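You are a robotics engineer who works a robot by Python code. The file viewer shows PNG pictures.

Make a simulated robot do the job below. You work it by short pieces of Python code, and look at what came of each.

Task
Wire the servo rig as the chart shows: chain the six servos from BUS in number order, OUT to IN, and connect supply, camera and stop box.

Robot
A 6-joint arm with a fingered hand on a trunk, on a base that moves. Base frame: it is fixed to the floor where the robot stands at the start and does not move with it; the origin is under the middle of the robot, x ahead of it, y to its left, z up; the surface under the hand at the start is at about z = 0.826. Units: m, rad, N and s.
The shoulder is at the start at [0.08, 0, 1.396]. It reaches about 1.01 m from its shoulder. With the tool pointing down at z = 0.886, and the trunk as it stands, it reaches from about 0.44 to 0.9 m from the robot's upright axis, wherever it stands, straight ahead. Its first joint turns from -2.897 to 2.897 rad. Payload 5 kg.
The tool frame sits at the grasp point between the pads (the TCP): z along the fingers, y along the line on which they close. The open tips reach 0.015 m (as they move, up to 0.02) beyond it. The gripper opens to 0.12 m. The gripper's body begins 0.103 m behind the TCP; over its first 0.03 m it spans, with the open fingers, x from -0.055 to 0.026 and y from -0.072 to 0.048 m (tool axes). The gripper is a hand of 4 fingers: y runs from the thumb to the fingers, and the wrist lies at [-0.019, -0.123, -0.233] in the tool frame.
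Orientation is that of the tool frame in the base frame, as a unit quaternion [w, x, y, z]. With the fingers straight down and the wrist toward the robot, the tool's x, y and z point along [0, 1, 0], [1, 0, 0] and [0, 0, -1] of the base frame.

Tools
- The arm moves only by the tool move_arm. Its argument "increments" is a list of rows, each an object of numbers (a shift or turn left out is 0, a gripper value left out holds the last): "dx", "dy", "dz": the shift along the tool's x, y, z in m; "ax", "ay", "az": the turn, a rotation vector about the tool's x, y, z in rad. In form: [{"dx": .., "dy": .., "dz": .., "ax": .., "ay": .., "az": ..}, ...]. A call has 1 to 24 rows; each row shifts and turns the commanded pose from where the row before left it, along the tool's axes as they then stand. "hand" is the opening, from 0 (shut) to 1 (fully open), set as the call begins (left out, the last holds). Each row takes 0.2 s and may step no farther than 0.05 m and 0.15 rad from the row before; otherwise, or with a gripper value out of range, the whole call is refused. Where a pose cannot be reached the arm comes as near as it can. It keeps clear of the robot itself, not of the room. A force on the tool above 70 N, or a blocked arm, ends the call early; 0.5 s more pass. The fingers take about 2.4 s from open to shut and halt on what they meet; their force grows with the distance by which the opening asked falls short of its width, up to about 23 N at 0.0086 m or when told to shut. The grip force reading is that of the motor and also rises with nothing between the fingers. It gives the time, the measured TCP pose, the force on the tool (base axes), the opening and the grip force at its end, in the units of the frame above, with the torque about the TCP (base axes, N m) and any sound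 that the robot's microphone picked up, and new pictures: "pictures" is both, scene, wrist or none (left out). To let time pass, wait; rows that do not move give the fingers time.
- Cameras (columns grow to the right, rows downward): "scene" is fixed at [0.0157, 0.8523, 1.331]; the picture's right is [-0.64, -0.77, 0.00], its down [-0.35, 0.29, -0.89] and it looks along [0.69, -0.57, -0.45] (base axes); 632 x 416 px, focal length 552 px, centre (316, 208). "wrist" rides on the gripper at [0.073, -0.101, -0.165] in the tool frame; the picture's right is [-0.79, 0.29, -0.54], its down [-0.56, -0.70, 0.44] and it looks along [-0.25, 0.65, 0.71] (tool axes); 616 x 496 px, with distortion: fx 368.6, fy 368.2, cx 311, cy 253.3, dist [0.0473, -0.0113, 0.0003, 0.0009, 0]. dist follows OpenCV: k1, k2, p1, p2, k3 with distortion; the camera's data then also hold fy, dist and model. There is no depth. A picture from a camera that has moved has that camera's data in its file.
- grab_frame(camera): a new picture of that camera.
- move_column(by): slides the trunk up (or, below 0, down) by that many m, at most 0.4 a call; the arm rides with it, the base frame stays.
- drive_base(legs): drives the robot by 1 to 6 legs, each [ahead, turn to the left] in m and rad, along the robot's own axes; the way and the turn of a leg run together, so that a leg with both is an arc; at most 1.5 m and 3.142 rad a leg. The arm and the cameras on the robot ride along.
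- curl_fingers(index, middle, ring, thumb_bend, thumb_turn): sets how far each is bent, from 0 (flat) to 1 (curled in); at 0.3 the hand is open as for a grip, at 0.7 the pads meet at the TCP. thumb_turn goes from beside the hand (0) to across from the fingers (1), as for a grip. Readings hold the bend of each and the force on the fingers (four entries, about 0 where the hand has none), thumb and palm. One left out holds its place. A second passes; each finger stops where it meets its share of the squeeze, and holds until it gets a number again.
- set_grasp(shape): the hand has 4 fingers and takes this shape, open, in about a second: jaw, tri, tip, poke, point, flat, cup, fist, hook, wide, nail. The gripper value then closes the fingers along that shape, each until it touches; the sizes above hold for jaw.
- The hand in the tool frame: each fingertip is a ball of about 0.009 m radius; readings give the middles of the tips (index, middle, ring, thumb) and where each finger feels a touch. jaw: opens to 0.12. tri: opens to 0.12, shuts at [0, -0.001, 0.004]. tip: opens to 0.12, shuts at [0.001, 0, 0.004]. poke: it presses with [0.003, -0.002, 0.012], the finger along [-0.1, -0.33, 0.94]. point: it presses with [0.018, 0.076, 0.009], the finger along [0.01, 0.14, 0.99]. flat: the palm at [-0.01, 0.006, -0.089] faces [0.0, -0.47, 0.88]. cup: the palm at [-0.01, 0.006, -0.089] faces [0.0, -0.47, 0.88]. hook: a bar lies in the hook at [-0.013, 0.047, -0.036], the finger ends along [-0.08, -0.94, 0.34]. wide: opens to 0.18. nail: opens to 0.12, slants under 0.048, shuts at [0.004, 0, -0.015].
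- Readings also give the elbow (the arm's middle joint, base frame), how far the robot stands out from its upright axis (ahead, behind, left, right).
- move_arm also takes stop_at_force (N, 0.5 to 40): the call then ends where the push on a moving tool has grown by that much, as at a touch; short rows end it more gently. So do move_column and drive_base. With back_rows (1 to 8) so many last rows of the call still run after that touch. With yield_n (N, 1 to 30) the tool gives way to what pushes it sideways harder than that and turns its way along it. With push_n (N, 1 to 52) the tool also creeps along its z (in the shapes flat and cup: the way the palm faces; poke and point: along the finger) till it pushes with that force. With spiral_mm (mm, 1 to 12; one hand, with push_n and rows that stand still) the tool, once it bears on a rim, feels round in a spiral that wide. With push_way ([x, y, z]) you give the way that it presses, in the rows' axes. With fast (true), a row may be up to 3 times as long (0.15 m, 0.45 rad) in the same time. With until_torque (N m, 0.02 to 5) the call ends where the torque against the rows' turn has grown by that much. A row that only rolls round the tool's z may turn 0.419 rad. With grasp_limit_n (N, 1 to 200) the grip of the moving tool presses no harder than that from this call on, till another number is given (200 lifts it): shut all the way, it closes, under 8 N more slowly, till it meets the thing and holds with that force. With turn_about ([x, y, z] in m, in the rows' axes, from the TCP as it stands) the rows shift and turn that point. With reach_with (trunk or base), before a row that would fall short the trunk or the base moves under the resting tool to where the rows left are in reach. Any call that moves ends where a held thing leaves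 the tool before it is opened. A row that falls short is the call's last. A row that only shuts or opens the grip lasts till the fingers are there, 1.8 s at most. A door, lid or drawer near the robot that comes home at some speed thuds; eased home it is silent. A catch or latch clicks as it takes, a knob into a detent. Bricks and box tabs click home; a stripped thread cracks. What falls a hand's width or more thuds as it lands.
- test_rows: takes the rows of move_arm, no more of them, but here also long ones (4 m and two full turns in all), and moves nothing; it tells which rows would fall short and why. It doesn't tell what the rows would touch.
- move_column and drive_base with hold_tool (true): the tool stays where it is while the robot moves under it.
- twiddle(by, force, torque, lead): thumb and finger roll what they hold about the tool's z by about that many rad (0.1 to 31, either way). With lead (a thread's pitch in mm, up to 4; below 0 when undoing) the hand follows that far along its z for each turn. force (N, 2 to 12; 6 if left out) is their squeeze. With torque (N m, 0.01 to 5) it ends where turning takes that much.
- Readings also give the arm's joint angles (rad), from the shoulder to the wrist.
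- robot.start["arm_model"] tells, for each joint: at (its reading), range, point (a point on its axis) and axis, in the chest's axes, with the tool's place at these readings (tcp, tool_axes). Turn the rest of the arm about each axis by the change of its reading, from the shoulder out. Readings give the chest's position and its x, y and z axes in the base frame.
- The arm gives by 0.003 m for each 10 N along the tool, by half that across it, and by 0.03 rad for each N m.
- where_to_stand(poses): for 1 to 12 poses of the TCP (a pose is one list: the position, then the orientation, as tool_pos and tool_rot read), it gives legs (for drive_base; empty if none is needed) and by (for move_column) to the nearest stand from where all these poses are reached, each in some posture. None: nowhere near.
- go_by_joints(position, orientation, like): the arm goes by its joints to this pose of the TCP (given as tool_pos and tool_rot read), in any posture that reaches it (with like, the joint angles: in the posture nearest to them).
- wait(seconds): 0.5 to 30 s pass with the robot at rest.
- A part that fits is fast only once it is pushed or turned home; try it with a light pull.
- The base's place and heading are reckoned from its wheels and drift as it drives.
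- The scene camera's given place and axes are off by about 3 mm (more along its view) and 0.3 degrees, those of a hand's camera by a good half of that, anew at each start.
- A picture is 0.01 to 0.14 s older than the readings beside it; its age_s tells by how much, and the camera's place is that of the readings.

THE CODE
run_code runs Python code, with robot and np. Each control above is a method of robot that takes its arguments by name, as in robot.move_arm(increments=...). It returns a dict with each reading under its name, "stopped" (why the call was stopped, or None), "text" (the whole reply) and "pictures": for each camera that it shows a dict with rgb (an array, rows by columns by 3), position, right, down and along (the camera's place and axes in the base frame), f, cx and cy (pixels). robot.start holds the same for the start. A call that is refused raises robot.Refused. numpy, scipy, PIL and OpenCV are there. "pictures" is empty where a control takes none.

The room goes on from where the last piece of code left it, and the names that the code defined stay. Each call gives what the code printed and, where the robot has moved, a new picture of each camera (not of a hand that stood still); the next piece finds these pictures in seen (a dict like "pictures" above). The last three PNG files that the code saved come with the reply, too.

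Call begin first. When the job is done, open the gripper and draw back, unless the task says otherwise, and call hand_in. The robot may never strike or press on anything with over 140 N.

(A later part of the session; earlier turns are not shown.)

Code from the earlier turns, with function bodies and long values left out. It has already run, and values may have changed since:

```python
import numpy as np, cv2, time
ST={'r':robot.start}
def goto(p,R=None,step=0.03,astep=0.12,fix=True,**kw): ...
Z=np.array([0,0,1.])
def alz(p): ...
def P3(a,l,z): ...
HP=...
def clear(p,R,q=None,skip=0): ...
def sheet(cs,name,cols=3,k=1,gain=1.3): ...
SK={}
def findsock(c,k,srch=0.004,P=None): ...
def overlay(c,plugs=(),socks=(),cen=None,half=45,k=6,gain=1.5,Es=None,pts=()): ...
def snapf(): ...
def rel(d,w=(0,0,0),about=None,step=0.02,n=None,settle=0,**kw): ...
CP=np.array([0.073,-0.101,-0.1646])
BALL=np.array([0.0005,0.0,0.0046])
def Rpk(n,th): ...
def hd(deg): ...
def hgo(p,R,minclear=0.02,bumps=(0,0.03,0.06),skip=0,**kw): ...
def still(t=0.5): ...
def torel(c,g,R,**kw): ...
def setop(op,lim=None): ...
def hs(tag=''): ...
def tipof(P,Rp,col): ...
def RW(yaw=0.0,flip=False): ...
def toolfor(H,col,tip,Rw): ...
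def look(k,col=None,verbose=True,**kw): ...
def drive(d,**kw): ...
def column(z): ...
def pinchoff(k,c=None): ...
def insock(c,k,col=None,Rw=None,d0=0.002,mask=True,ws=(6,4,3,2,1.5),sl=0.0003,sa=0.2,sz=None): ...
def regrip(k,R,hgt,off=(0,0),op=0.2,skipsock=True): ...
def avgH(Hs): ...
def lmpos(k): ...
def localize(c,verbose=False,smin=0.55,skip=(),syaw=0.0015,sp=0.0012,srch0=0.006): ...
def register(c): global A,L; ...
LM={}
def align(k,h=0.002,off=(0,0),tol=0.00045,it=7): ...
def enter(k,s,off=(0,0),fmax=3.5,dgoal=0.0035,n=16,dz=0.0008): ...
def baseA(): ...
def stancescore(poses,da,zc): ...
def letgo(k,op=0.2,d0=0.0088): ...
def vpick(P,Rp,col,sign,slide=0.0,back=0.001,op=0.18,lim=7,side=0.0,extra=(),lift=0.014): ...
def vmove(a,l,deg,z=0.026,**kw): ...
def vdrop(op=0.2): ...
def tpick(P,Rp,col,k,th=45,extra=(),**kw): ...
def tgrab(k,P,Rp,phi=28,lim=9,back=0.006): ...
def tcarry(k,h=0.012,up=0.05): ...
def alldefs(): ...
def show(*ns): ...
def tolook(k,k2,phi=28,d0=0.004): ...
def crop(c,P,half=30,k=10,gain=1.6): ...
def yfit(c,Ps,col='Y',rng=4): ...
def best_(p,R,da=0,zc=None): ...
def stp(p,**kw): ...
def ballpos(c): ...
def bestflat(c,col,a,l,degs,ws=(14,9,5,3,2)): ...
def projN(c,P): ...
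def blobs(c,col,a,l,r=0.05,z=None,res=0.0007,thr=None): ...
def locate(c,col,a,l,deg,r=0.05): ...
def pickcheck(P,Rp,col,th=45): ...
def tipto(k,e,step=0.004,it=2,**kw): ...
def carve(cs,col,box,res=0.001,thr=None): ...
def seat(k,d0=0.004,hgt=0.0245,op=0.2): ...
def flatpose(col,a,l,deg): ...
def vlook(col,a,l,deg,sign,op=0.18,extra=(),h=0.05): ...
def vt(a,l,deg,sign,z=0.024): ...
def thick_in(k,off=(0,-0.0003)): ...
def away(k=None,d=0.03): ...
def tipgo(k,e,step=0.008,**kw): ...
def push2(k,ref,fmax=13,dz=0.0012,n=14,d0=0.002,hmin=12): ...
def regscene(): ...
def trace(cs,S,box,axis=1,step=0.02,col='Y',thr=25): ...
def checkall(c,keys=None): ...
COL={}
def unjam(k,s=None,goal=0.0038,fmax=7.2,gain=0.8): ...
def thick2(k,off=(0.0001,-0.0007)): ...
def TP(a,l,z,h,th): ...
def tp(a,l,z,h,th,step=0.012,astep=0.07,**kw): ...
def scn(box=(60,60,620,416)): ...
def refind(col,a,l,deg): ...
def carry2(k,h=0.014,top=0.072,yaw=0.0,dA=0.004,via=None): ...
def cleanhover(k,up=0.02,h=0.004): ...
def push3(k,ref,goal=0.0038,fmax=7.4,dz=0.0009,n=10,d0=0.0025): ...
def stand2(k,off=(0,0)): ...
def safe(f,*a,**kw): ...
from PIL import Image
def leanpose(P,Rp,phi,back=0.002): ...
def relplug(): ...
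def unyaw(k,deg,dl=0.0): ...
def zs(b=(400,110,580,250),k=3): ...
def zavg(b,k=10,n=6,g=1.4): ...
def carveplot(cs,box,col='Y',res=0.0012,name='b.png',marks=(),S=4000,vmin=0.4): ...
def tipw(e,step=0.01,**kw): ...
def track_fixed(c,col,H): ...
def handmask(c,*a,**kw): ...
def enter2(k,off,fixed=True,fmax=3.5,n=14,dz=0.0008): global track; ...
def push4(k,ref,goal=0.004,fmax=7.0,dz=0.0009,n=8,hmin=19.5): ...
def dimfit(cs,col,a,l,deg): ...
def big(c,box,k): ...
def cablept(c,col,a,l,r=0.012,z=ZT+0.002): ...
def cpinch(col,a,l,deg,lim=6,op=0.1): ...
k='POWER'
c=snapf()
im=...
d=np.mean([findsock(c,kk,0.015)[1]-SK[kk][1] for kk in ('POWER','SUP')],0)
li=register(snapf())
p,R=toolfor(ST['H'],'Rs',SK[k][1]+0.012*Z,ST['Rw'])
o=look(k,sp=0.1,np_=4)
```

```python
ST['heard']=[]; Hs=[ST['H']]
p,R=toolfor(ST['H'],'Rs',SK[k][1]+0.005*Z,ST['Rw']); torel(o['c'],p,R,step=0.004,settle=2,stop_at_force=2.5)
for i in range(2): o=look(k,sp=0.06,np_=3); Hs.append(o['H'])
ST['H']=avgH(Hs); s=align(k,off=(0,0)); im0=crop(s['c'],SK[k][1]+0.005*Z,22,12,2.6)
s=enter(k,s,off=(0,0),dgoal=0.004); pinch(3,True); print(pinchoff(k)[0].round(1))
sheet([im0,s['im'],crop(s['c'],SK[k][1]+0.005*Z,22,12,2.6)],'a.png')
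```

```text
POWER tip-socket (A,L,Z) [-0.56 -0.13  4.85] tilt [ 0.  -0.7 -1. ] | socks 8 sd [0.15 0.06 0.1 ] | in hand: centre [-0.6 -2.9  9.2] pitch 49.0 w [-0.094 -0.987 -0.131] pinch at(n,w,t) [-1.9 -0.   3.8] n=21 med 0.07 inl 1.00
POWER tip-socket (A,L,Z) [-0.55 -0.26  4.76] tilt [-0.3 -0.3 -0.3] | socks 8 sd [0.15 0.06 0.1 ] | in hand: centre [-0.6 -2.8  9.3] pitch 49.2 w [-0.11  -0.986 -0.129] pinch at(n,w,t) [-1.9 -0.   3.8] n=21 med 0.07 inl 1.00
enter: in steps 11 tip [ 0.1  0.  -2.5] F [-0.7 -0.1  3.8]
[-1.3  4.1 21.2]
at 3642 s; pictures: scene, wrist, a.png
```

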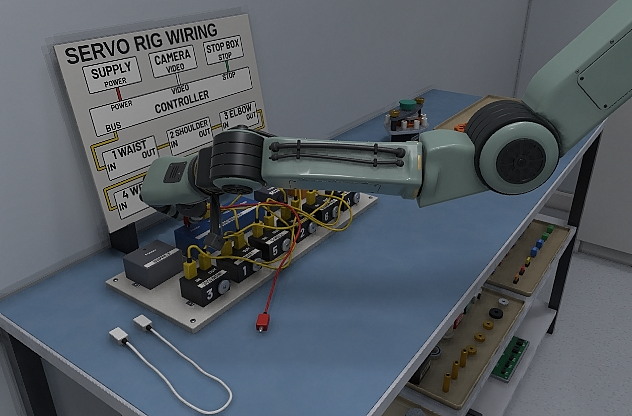

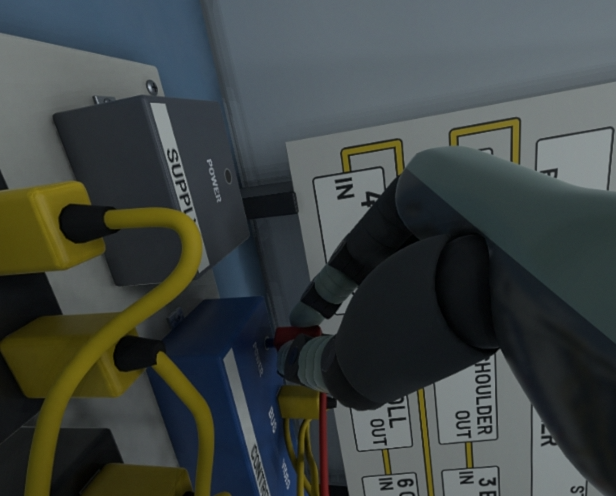

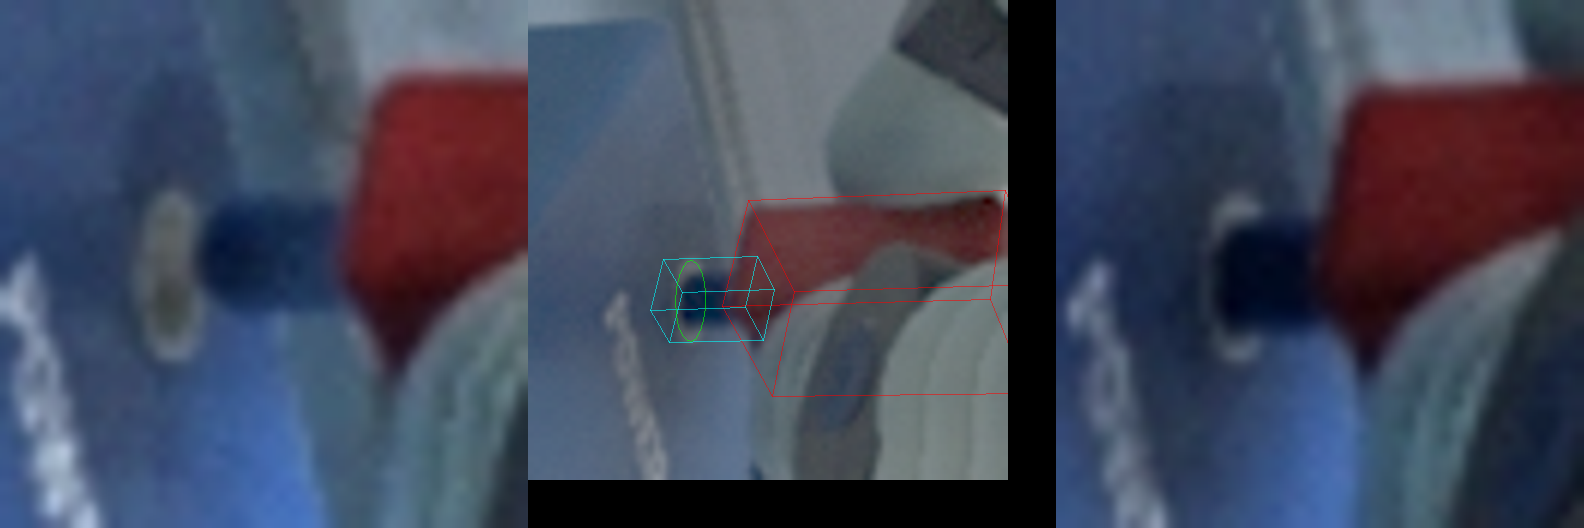

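```python
d,im2=push3(k,(-1.5,3.7),goal=0.0043,fmax=7.4,n=7); c=localize(snapf(),skip=(k,))[0]; print(ST['heard'])
sheet([im2[-1],crop(c,SK[k][1]+0.005*Z,22,12,2.6)],'a.png')
```

```text
pinch [-1.8  3.9 20.1] F [-0.3  0.   4. ] depth 3.2 lean 0 0 yaw 3 n 16
  pinch [-1.3  4.2 19.7] F [-0.7  0.3  5. ] depth 3.4 lean 1 0 yaw 2 n 18
  pinch [-1.2  5.2 19. ] F [-0.7 -0.1  5.6] depth 4.0 lean 1 1 yaw -0 n 16
  pinch [-1.3  4.2 18.9] F [-0.6  0.8  7.1] depth 4.2 lean 0 0 yaw 0 n 17
  pinch [-1.2  3.6 18.5] F [-1.2  1.2  7.5] depth 4.4 lean 0 -0 yaw 2 n 16
[]
at 3654 s; pictures: scene, wrist, a.png
```

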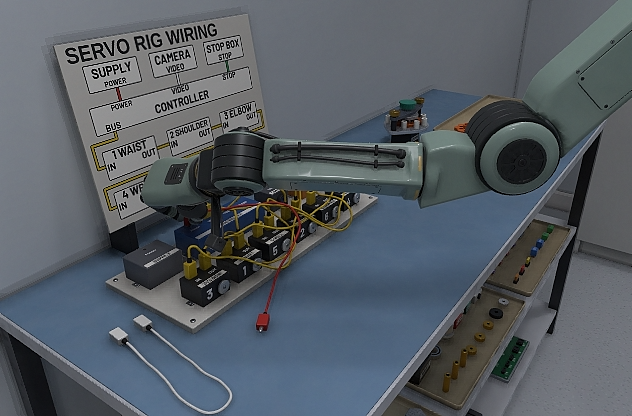

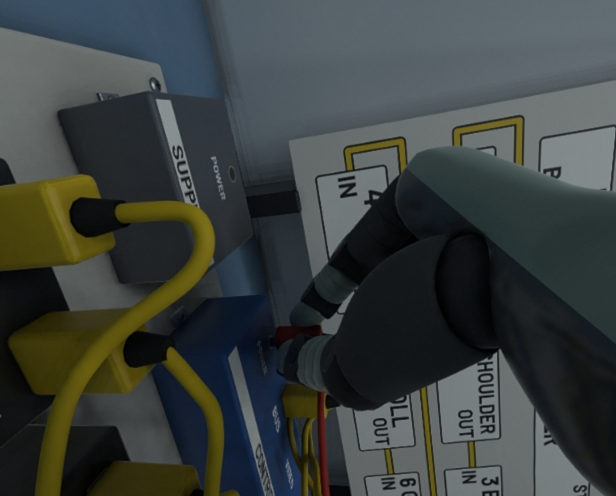

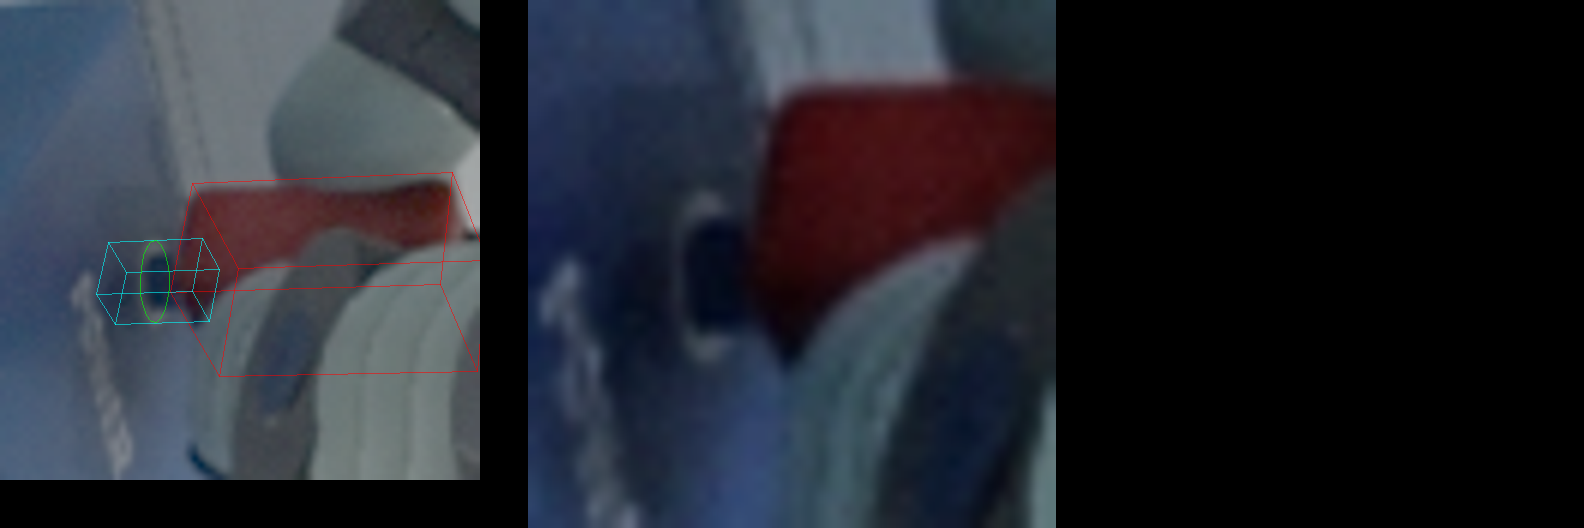

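```python
im,info=letgo(k,op=0.2,d0=0.0044); rel(0.004*Z,n=2,settle=1); c=localize(snapf(),skip=(k,))[0]; P,Rp,info=insock(c,k,d0=0.0044,sa=0.05,sz=0.4); print(info['txt'])
sheet([im,overlay(c,[(P,Rp,'Rs')],[k],cen=(285,335),half=45,k=6,gain=2.2)],'a.png')
```

```text
released: depth 4.6 off [0. 0.] top leans (A,L) -2.3 -1.1 yaw 4.2 sd [1.3 2.  2.4] n=43 med 0.04 F [0.2 0.3 0.1]
depth 4.8 off [-0. -0.] top leans (A,L) -0.6 -2.0 yaw 3.2 sd [0.9 1.4 1.4] n=50 med 0.04
at 3661 s; pictures: scene, wrist, a.png
```

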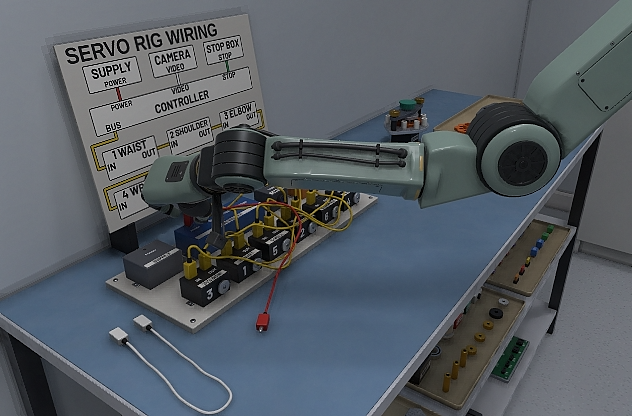

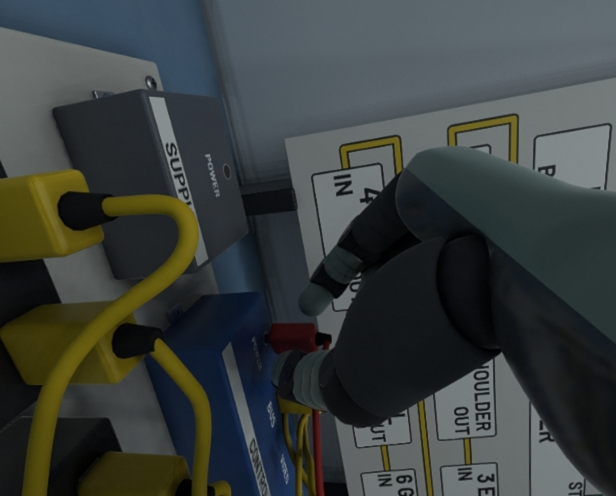

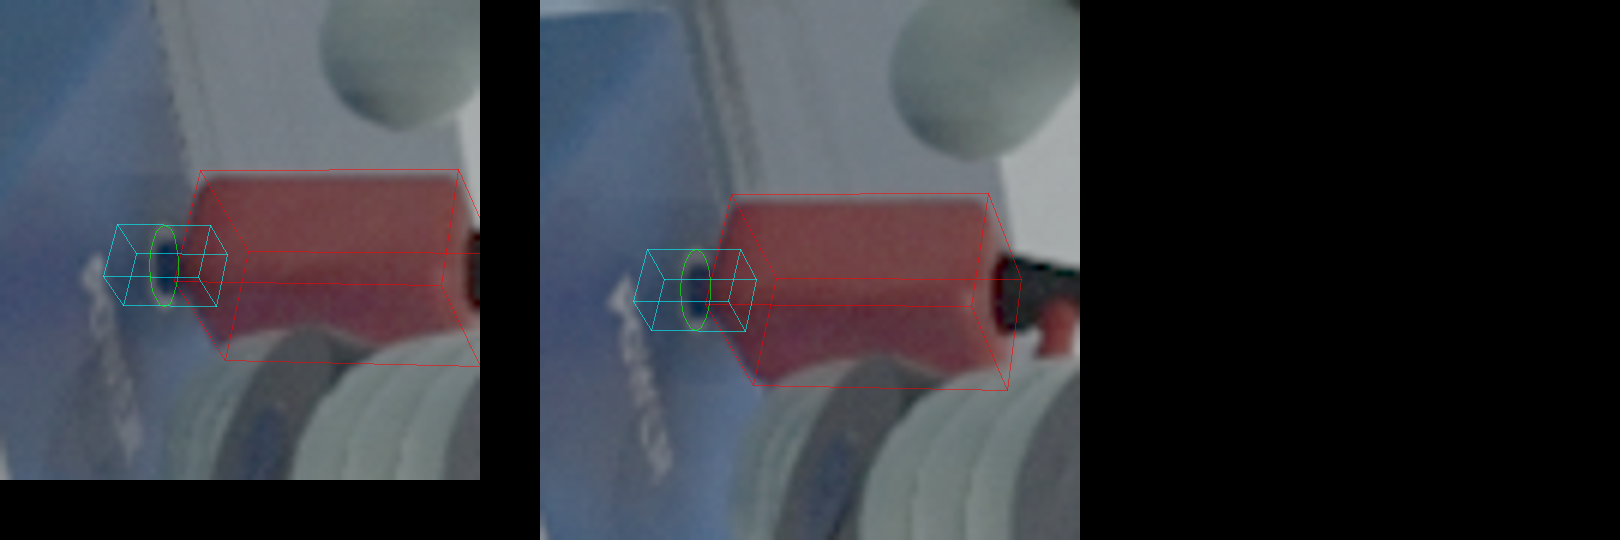

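```python
regrip(k,Rpk(hd(118),-np.radians(45)),0.0225,(0,0)); setop(0,12); ST['centred']=True; still(1.0); pinch(4,True); hs('shut'); e,c=pinchoff(k); print(e.round(1)); ST['heard']=[]
snap,im2=push2(k,(float(np.clip(e[0],-0.6,0.6)),float(np.clip(e[1],-0.6,0.6))),n=11,d0=0.0047); print(snap,ST['heard'])
sheet(im2[-3:],'a.png')
```

```text
regrip off [-0.6 -0.2 -0.2] 7
shut z 0.8995 F [0.6 0.6 0. ] ff [12.5, 0.0, 0.1, 11.5] w 0.0044 tips [0.0025, 0.0114, 0.0054] [-0.0007, -0.0154, 0.0038] ['touch: [[0.0035, 0.0055, 0.0048], -, -, [0.0011, -0.0071, 0.0037]]']
[-0.7  0.3 21.8]
  pinch [-0.1  1.1 21.4] F [0.9 0.7 2.4] depth 4.8 n 39
  pinch [-0.4  0.8 21.4] F [1.1 1.3 3.9] depth 4.7 n 39
  pinch [-0.5  0.8 21.3] F [1.2 1.2 5.4] depth 4.8 n 39
  pinch [-0.3  0.9 21.2] F [1.4 1.7 7. ] depth 4.8 n 39
  pinch [-0.2  0.9 21.2] F [1.4 1.2 6.5] depth 4.8 n 39
  pinch [-0.3  1.  20.7] F [1.8 1.3 8.1] depth 5.0 n 39
  >> heard: snap
  pinch [-0.5  0.1 18.3] F [2.5 2.3 6.7] depth 7.8 n 36
  pinch [-0.8  0.1 18. ] F [2.8 2.7 6.8] depth 8.1 n 36
True []
at 3683 s; pictures: scene, wrist, a.png
```

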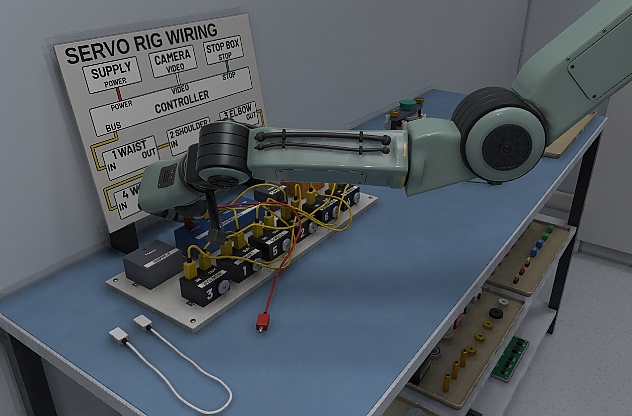

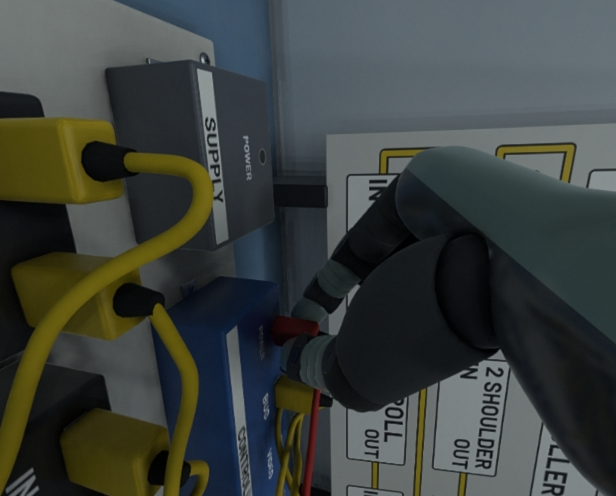

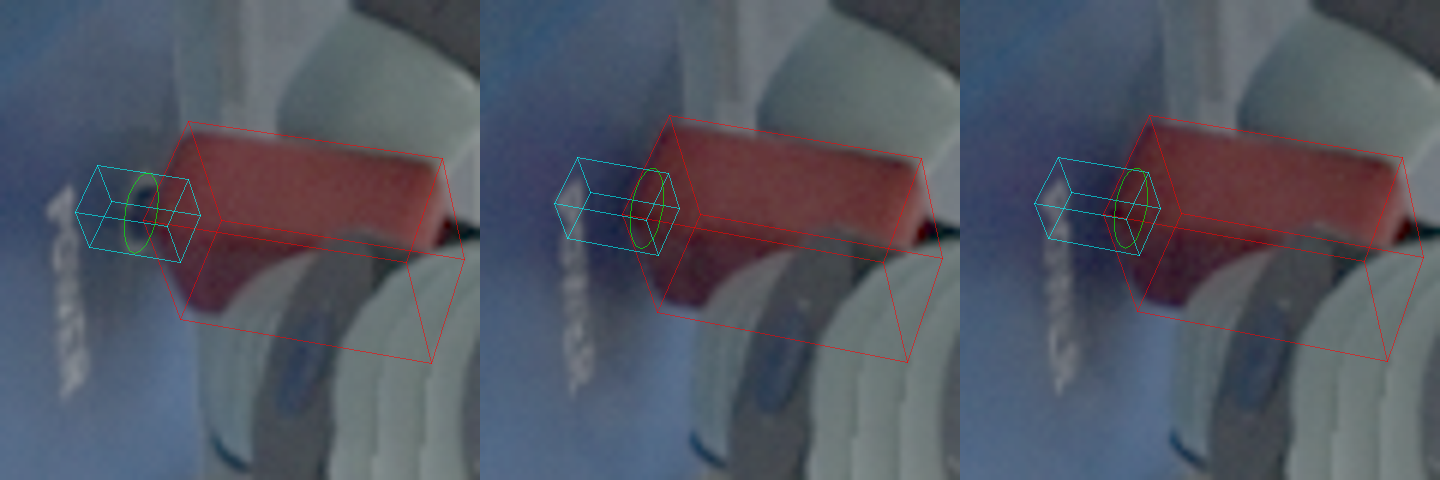

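```python
def finishpush(k,fz=10.5,n=5,d0=0.008):
    for i in range(n):
        F=still(); lat=np.clip(F[:2]*0.00025,-0.0008,0.0008); rel(np.r_[lat,-0.001 if F[2]<fz else 0],n=3,settle=1); F=still(); pinch(2,True); e,c=pinchoff(k)
        P,Rp,info=insock(c,k,d0=d0,sa=0.02); d0=info['x'][0]; print('  pinch',e.round(1),'F',alz(F).round(1),'depth %.1f'%(d0*1000),ST['heard'])
        if F[2]>fz: break
finishpush(k)
im,info=letgo(k,op=0.18); away(k); still(); COL[k]='Rs'; ST['centred']=False; ST['tether']=False
c,li=localize(snapf(),skip=(k,)); P,Rp,info=insock(c,k,d0=0.0088,sa=0.1,sz=0.3); print(info['txt']); sheet([im,overlay(c,[(P,Rp,ST['col'])],[k],half=45,k=6,gain=2),crop(c,SK[k][1]+0.005*Z,22,12,2.4)],'a.png')
```

```text
pinch [-0.3  1.1 17.3] F [0.7 1.3 7.3] depth 8.7 []
  pinch [-0.2  1.2 17.2] F [0.4 1.2 8.2] depth 8.7 []
  pinch [-0.1  1.1 17. ] F [ 0.6  0.6 10.1] depth 8.7 []
  pinch [ 0.3  1.2 16.3] F [-1.9 -0.1 11.3] depth 8.7 []
released: depth 9.1 off [-0.  -0.1] top leans (A,L) 1.3 -0.3 yaw 2.2 sd [1.6 2.7 3.2] n=40 med 0.07 F [ 0.   0.1 -0.2]
depth 9.3 off [-0. -0.] top leans (A,L) 1.4 0.0 yaw 4.8 sd [1.  1.2 0.7] n=62 med 0.05
at 3704 s; pictures: scene, wrist, a.png
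```

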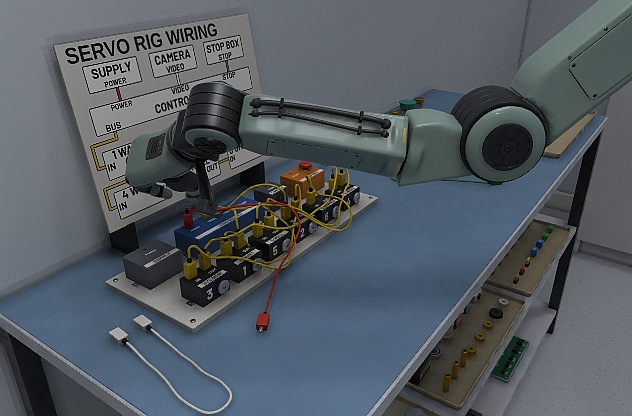

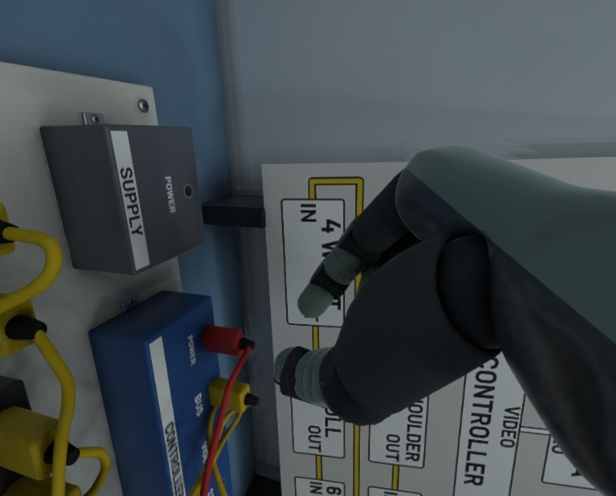

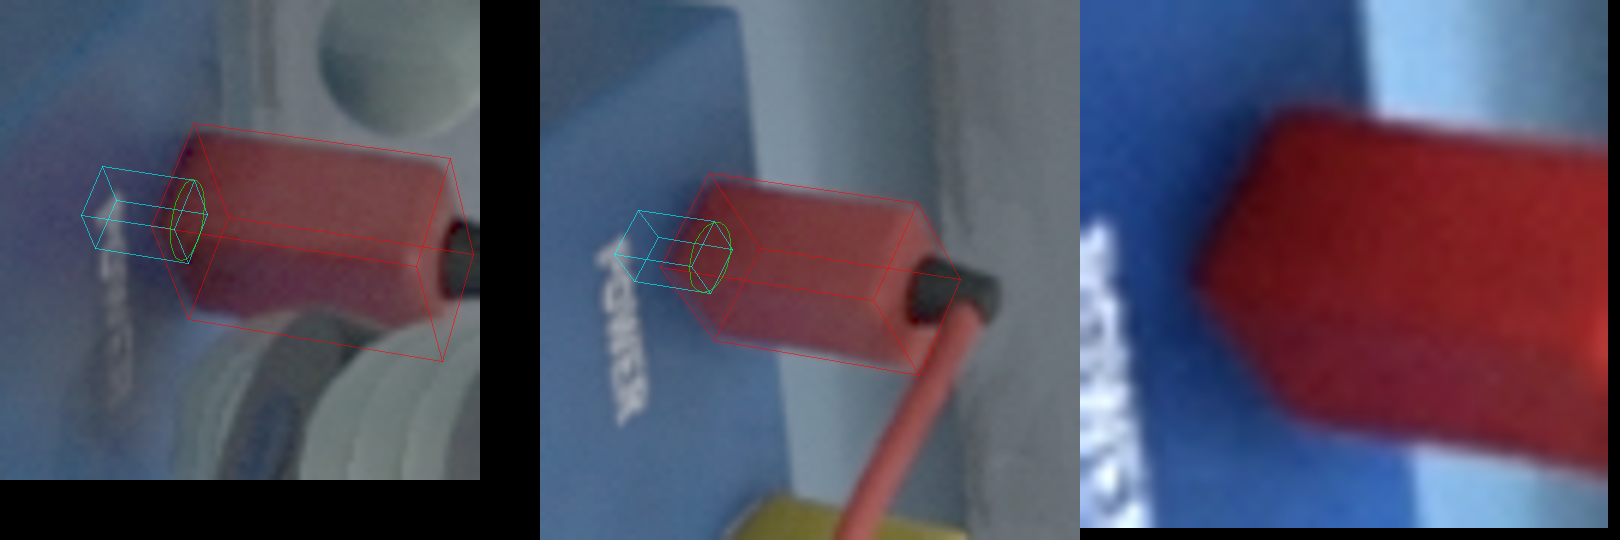

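```python
def register2(c):
    best=None
    for dl,da in ((0,0),(0.01,0),(-0.01,0),(0,0.01),(0,-0.01),(0.02,0),(-0.02,0)):
        d=P3(da,dl,0)
        for kk in SK: SK[kk][1]=SK[kk][1]+d
        try: n=localize(c,syaw=0.02,sp=0.005,srch0=0.009)[1]['n']
        finally:
            for kk in SK: SK[kk][1]=SK[kk][1]-d
        if best is None or n>best[0]: best=(n,d)
        if n>=8: break
    if best[0]<5: print('register2: only',best[0]); return None
    for kk in SK: SK[kk][1]=SK[kk][1]+best[1]
    return register(c)
rel(0.03*Z,step=0.012); tp(0.76,0.30,1.0,115,-20,step=0.02,minclear=0.02); column(1.44); drive(0.0-baseA(),hold_tool=True)
tp(0.72,0.22,0.99,105,-5,step=0.02,minclear=0.02); still(); c=snapf(); register2(c); cs=[localize(snapf())[0]]
tp(0.63,0.28,0.93,105,15,step=0.02,minclear=0.02); still(); c=snapf(); cs.append(c)
res=[]
for col in ('R','Rs'):
    P,Rp,info=locate(c,col,0.645,0.35,115); res.append((P,Rp,col)); pickcheck(P,Rp,col)
sheet([overlay(c,[r],half=50,k=6) for r in res]+[Image.fromarray(cs[0]['rgb'])],'a.png')
```

```text
chest z 1.4374 [-0.606, 0.471, 0.0, 1.63, -0.382, -1.48, -0.042]
base [0.0009, -0.0033, 0.291]
loc [ 2.6  0.7 -0.4] rot [-0.6 -0.  -3.5] sd [0.14 0.15 0.14] n 27 med err 0.10 max 0.25
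found A 0.6540 L 0.3520 z 0.8264 deg 121.0 60 0.14 0.93
clear -0.0084 (3, 8) -0.0066 (3, 3) reach [0.33, 0.64, 0.61]
found A 0.6535 L 0.3517 z 0.8284 deg 121.1 57 0.32 0.69
clear -0.0084 (3, 8) -0.0066 (3, 3) reach [0.33, 0.64, 0.61]
at 3717 s; pictures: scene, wrist, a.png
```

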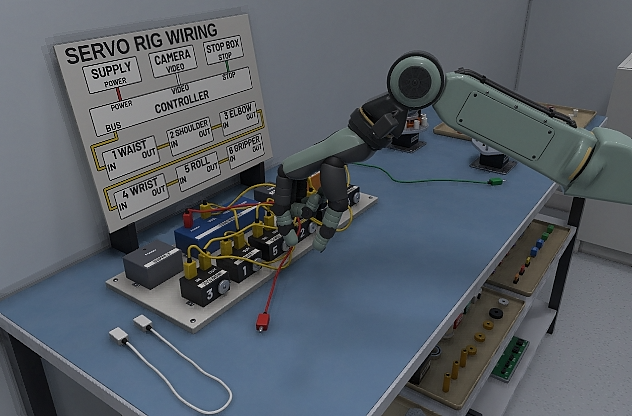

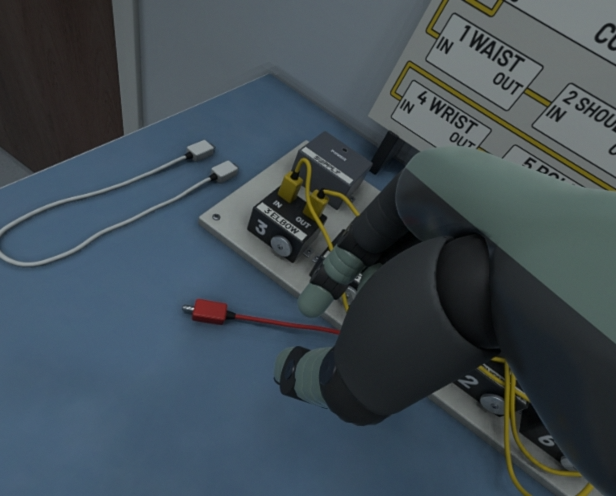

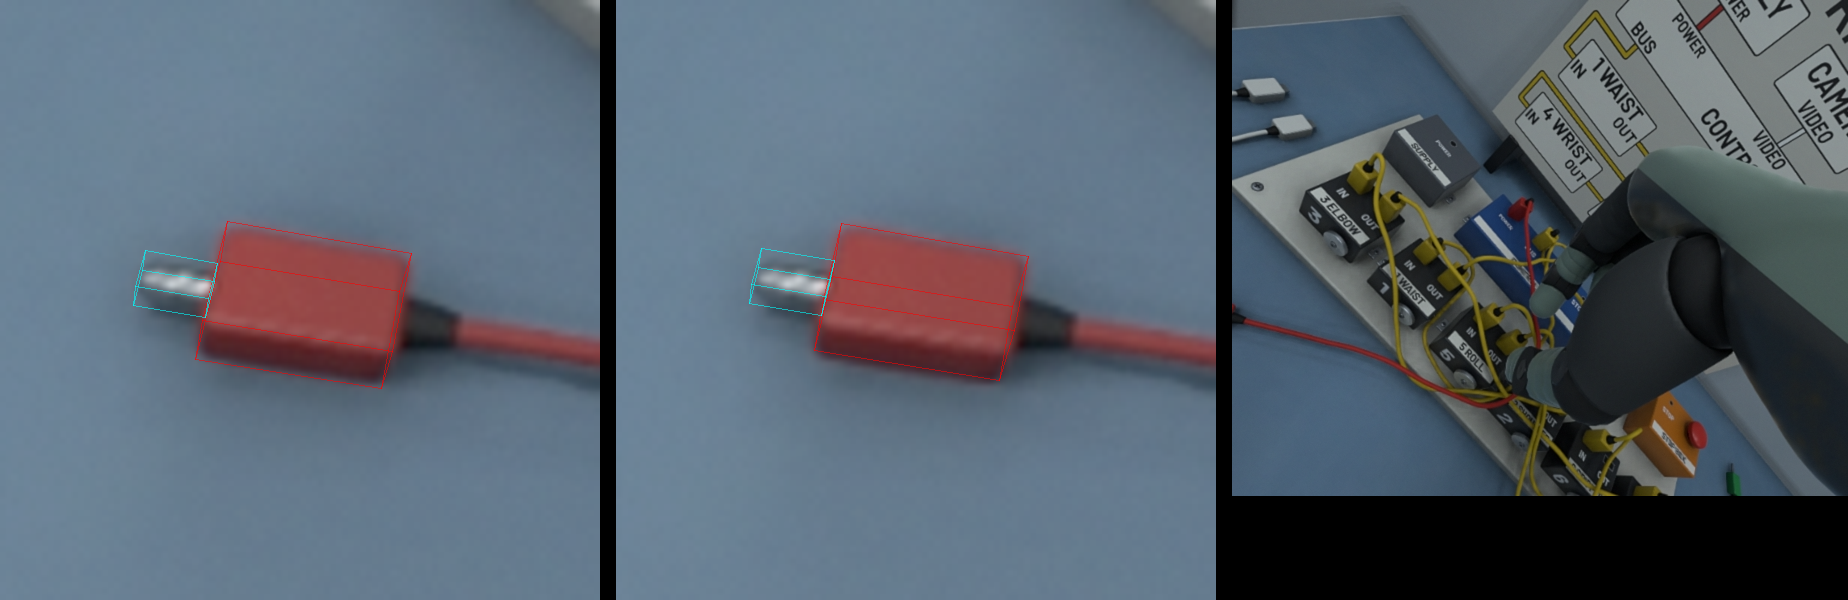

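```python
P,Rp,_=res[0]; ST['tether']=False
ims=vpick(P,Rp,'R',1,op=0.17); ST['tether']=True
vmove(0.615,0.325,80); vdrop(op=0.19); ST['tether']=False
rel(P3(0,-0.04,0.02)); still(); c=snapf(); P,Rp,info=locate(c,'R',0.615,0.325,90); pickcheck(P,Rp,'R')
sheet(ims+[overlay(c,[(P,Rp,'R')],half=70,k=4)],'a.png')
```

```text
pre A 0.6539 L 0.3505 z 0.8264 deg 121.2 76 0.03 1.0
STOPPED: stopped in row 8: the force on the tool changed by as much as was asked; th
press z 0.8367 F [0.1 0.2 0.3] ff [0.0, 0.0, 0.1, 0.1] w 0.0214 tips [0.0012, 0.0194, 0.0043] [0.0, -0.0222, 0.004] []
held z 0.8502 F [-0.3  0.1 -0.3] ff [7.6, 0.1, 0.0, 7.7] w 0.0107 tips [0.0019, 0.0144, 0.005] [0.0003, -0.015, 0.0035] ['touch: [[0.0012, 0.0087, 0.0051], -, -, [0.0, -0.0069, 0.0037]]']
STOPPED: stopped in row 6: the force on the tool changed by as much as was asked; th
found A 0.6189 L 0.3169 z 0.8262 deg 129.8 70 0.15 1.0
clear 0.0033 (3, 8) 0.0063 (3, 3) reach [0.43, 0.59, 0.58]
at 3740 s; pictures: scene, wrist, a.png
```

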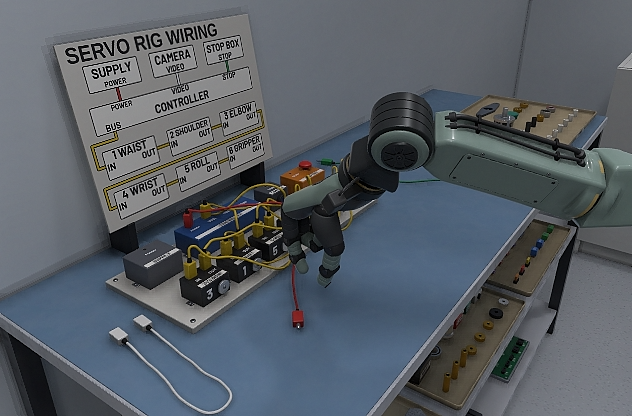

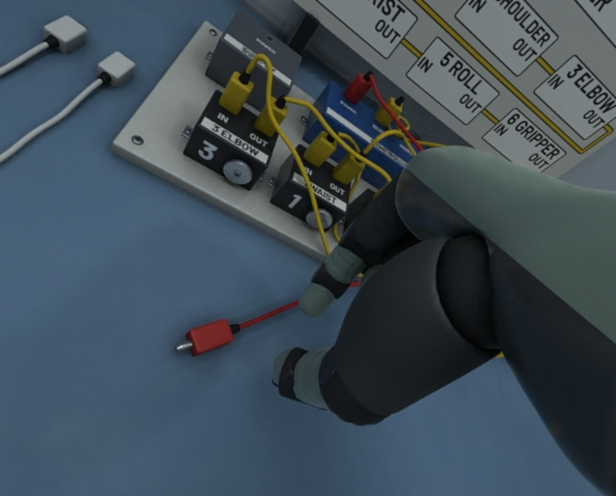

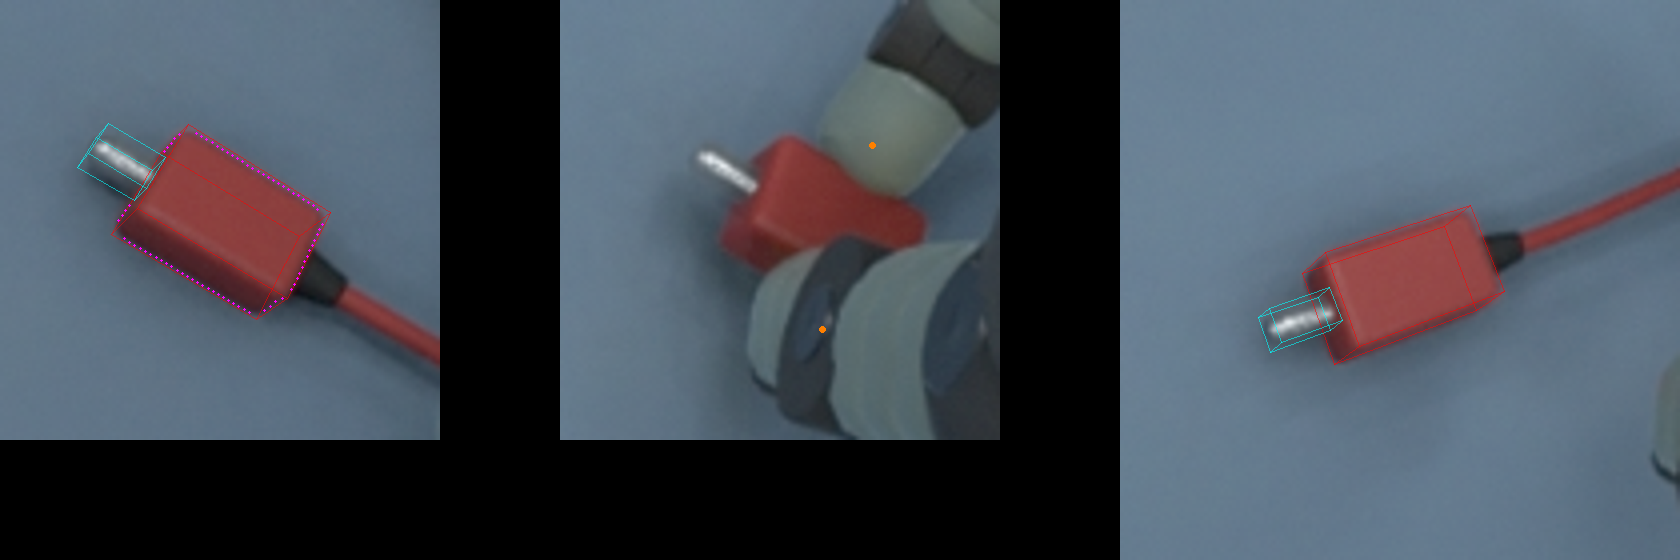

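```python
for th in (45,40,35): pickcheck(P,Rp,'R',th)
for th in (40,35):
  for h in (115,125,135):
    R=Rpk(hd(h),-np.radians(90-th)); p=SK['SUP'][1]+0.018*Z-R@BALL
    print(th,h,[round(float(stancescore([(p,R),(p+0.07*Z,R)],aa-baseA(),zc)),2) for aa,zc in ((0.05,1.32),(0.11,1.45),(0.11,1.38),(0.11,1.31))],clear(p,R,None,2),'cam',alz(p+R@CP).round(3),'thumb base',alz(p+R@HP[10,:3]).round(3))
```

```text
clear 0.0033 (3, 8) 0.0063 (3, 3) reach [0.43, 0.59, 0.58]
clear 0.0101 (3, 8) 0.0088 (3, 3) reach [0.6, 0.55, 0.54]
clear 0.0182 (3, 8) 0.0124 (3, 3) reach [0.73, 0.51, 0.5]
40 115 [-0.03, -0.04, -0.02, 0.39] (0.02531568395285068, (4, 6)) cam [0.721 0.483 0.943] thumb base [0.788 0.436 1.004]
40 125 [-0.01, -0.02, 0.44, 0.73] (0.02531568395285068, (4, 6)) cam [0.704 0.452 0.943] thumb base [0.778 0.418 1.004]
40 135 [0.54, 0.31, 0.72, 0.6] (0.02531568395285068, (4, 6)) cam [0.691 0.419 0.943] thumb base [0.77  0.398 1.004]
35 115 [-0.04, -0.05, -0.03, 0.17] (0.02198988141682269, (4, 6)) cam [0.72  0.486 0.928] thumb base [0.784 0.445 0.995]
35 125 [-0.01, -0.03, 0.3, 0.67] (0.02198988141682269, (4, 6)) cam [0.701 0.456 0.928] thumb base [0.772 0.426 0.995]
35 135 [0.49, 0.06, 0.67, 0.58] (0.02198988522607436, (4, 6)) cam [0.689 0.422 0.928] thumb base [0.763 0.405 0.995]
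at 3740 s; pictures: none, as the robot has not moved
```

```python
ST['centred']=False; ST['heard']=[]
ims=tpick(P,Rp,'R',None,th=38,back=0.004); ST['tether']=True; sheet(ims,'a.png')
```

```text
pre A 0.6178 L 0.3166 z 0.8263 deg 129.3 67 0.07 1.0
STOPPED: stopped in row 11: the force on the tool changed by as much as was asked; t
press z 0.8359 F [ 0.6 -0.9  3.1] ff [2.5, 0.1, 0.0, 0.0] w 0.0224 tips [0.0012, 0.0201, 0.0053] [0.0, -0.0208, 0.0027] ['touch: [[-0.0057, 0.0215, 0.0138], -, -, -]']
held z 0.8577 F [ 0.3  0.1 -0.3] ff [2.9, 0.0, 0.1, 2.9] w 0.0107 tips [0.0019, 0.0138, 0.0043] [0.0011, -0.0179, 0.0041] ['touch: [[0.0021, 0.0066, 0.006], -, -, [-0.0008, -0.0092, 0.0054]]']
in hand: centre [ 0.7 -0.7 11.7] pitch 38.1 w [-0.051 -0.998  0.033] pinch at(n,w,t) [-3.6  0.   5. ] n=34 med 0.03 inl 1.00
at 3757 s; pictures: scene, wrist, a.png
```

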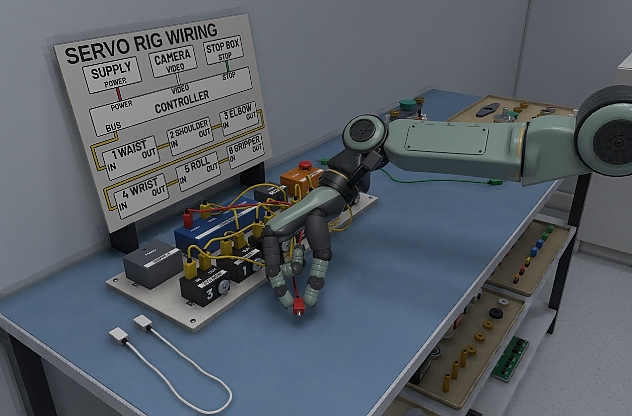

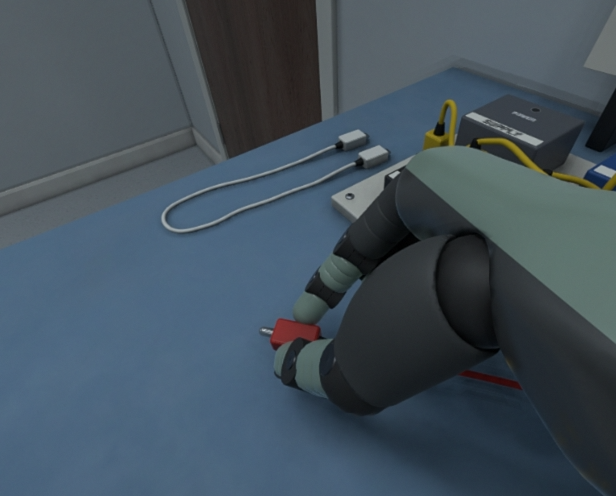

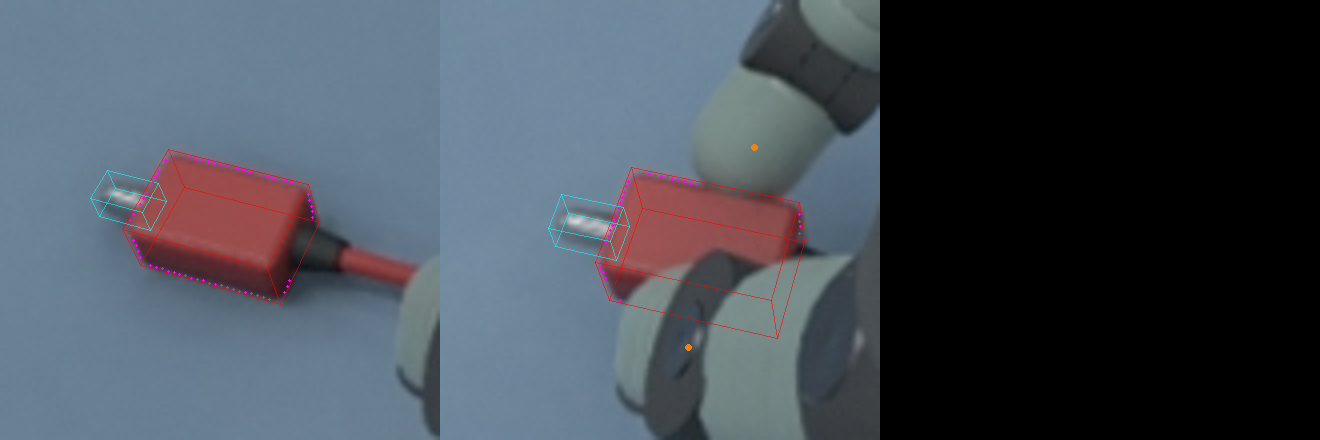

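```python
k='SUP'; ST['Rw']=RW(np.radians(128-180)); ims=[]
tp(0.625,0.30,0.92,128,25,step=0.01); tp(0.655,0.29,1.04,128,-10,step=0.01); ims.append(zavg((170,130,350,310),3,2)); print(alz(still()).round(1))
tp(0.69,0.35,1.09,128,-35,step=0.01); ims.append(zavg((170,130,350,310),3,2)); print(alz(still()).round(1))
drive(0.11-baseA(),hold_tool=True); column(1.36)
tp(0.76,0.42,1.06,128,-48,step=0.01); ims.append(zavg((130,130,310,310),3,2)); print(alz(still()).round(1)); register2(snapf()); hs('up'); sheet(ims,'a.png')
```

```text
[ 0.2 -0.3 -0.2]
[0.2 0.1 0. ]
base [0.1047, 0.0318, 0.292]
chest z 1.3616 [-0.841, 0.593, 0.0, 1.906, -0.6, -1.787, -0.393]
[-0.2 -0.1 -0.1]
loc [-1.1 -2.4 -0.8] rot [ 0.1  0.4 -0.1] sd [0.35 0.27 0.46] n 9 med err 0.06 max 0.52
up z 1.0628 F [ 0.2 -0.2 -0.1] ff [3.3, 0.0, 0.0, 3.1] w 0.0092 tips [0.0015, 0.0144, 0.005] [0.0009, -0.0186, 0.0034] ['touch: [[0.0025, 0.0066, 0.0058], -, -, [-0.0004, -0.0095, 0.0054]]']
at 3775 s; pictures: scene, wrist, a.png
```

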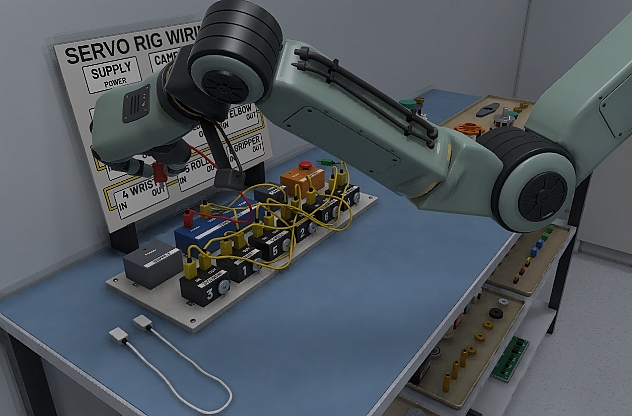

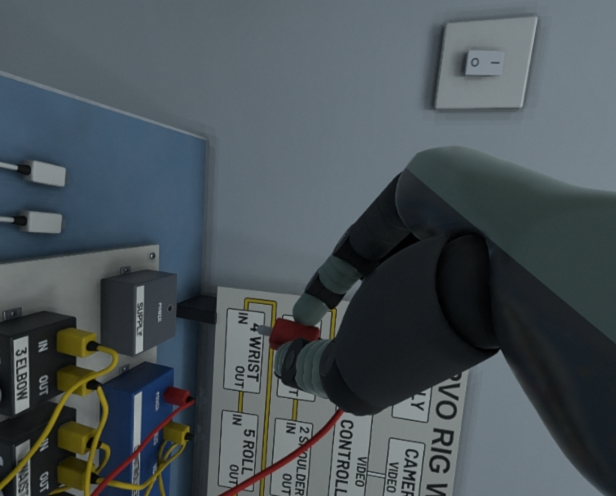

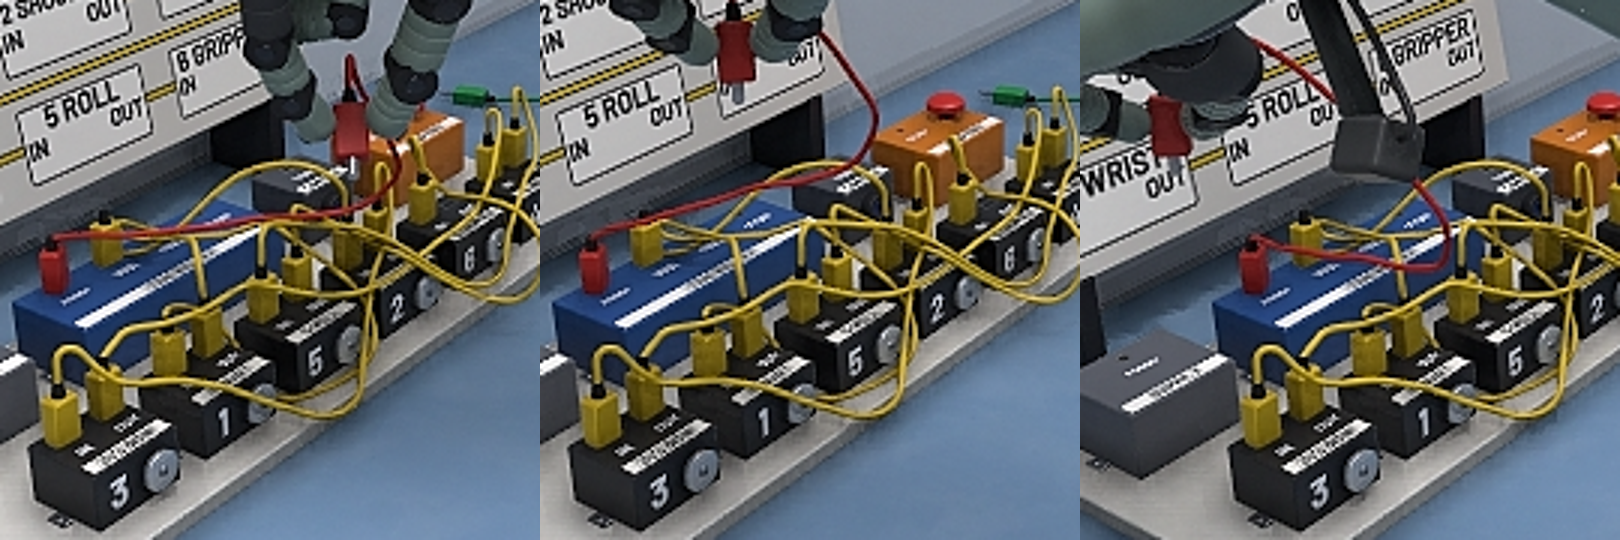

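```python
ST['Rw']=RW(np.radians(135-180))
try: tp(0.80,0.50,1.0,135,-52,step=0.012)
except RuntimeError as e: print(e)
p,R=toolfor(ST['H'],'R',SK[k][1]+P3(-0.01,0.03,0.05),ST['Rw']); hgo(p,R,step=0.012,bumps=(0,)); still(); register2(snapf())
p,R=toolfor(ST['H'],'R',SK[k][1]+0.025*Z,ST['Rw']); goto(p,R,step=0.008,stop_at_force=2.5); still()
o=look(k,sp=0.1,np_=4); ST['H']=o['H']; hs('over'); sheet([o['im'],zavg((130,150,310,330),3,2)],'a.png')
```

```text
register2: only 2
SUP tip-socket (A,L,Z) [ 2.38 -3.87 23.99] tilt [-1.5  2.   0.4] | socks 3 sd [0.86 0.13 0.47] | in hand: centre [ 0.4 -1.2 13.1] pitch 38.1 w [-0.092 -0.996  0.013] pinch at(n,w,t) [-4.2 -0.   6.2] n=36 med 0.11 inl 0.95
over z 0.9271 F [ 0.3 -0.   0.1] ff [4.2, 0.0, 0.0, 4.3] w 0.0091 tips [0.0028, 0.0129, 0.0051] [0.0003, -0.0189, 0.0038] ['touch: [[0.0017, 0.0056, 0.0059], -, -, [0.0007, -0.0097, 0.0064]]']
at 3785 s; pictures: scene, wrist, a.png
```

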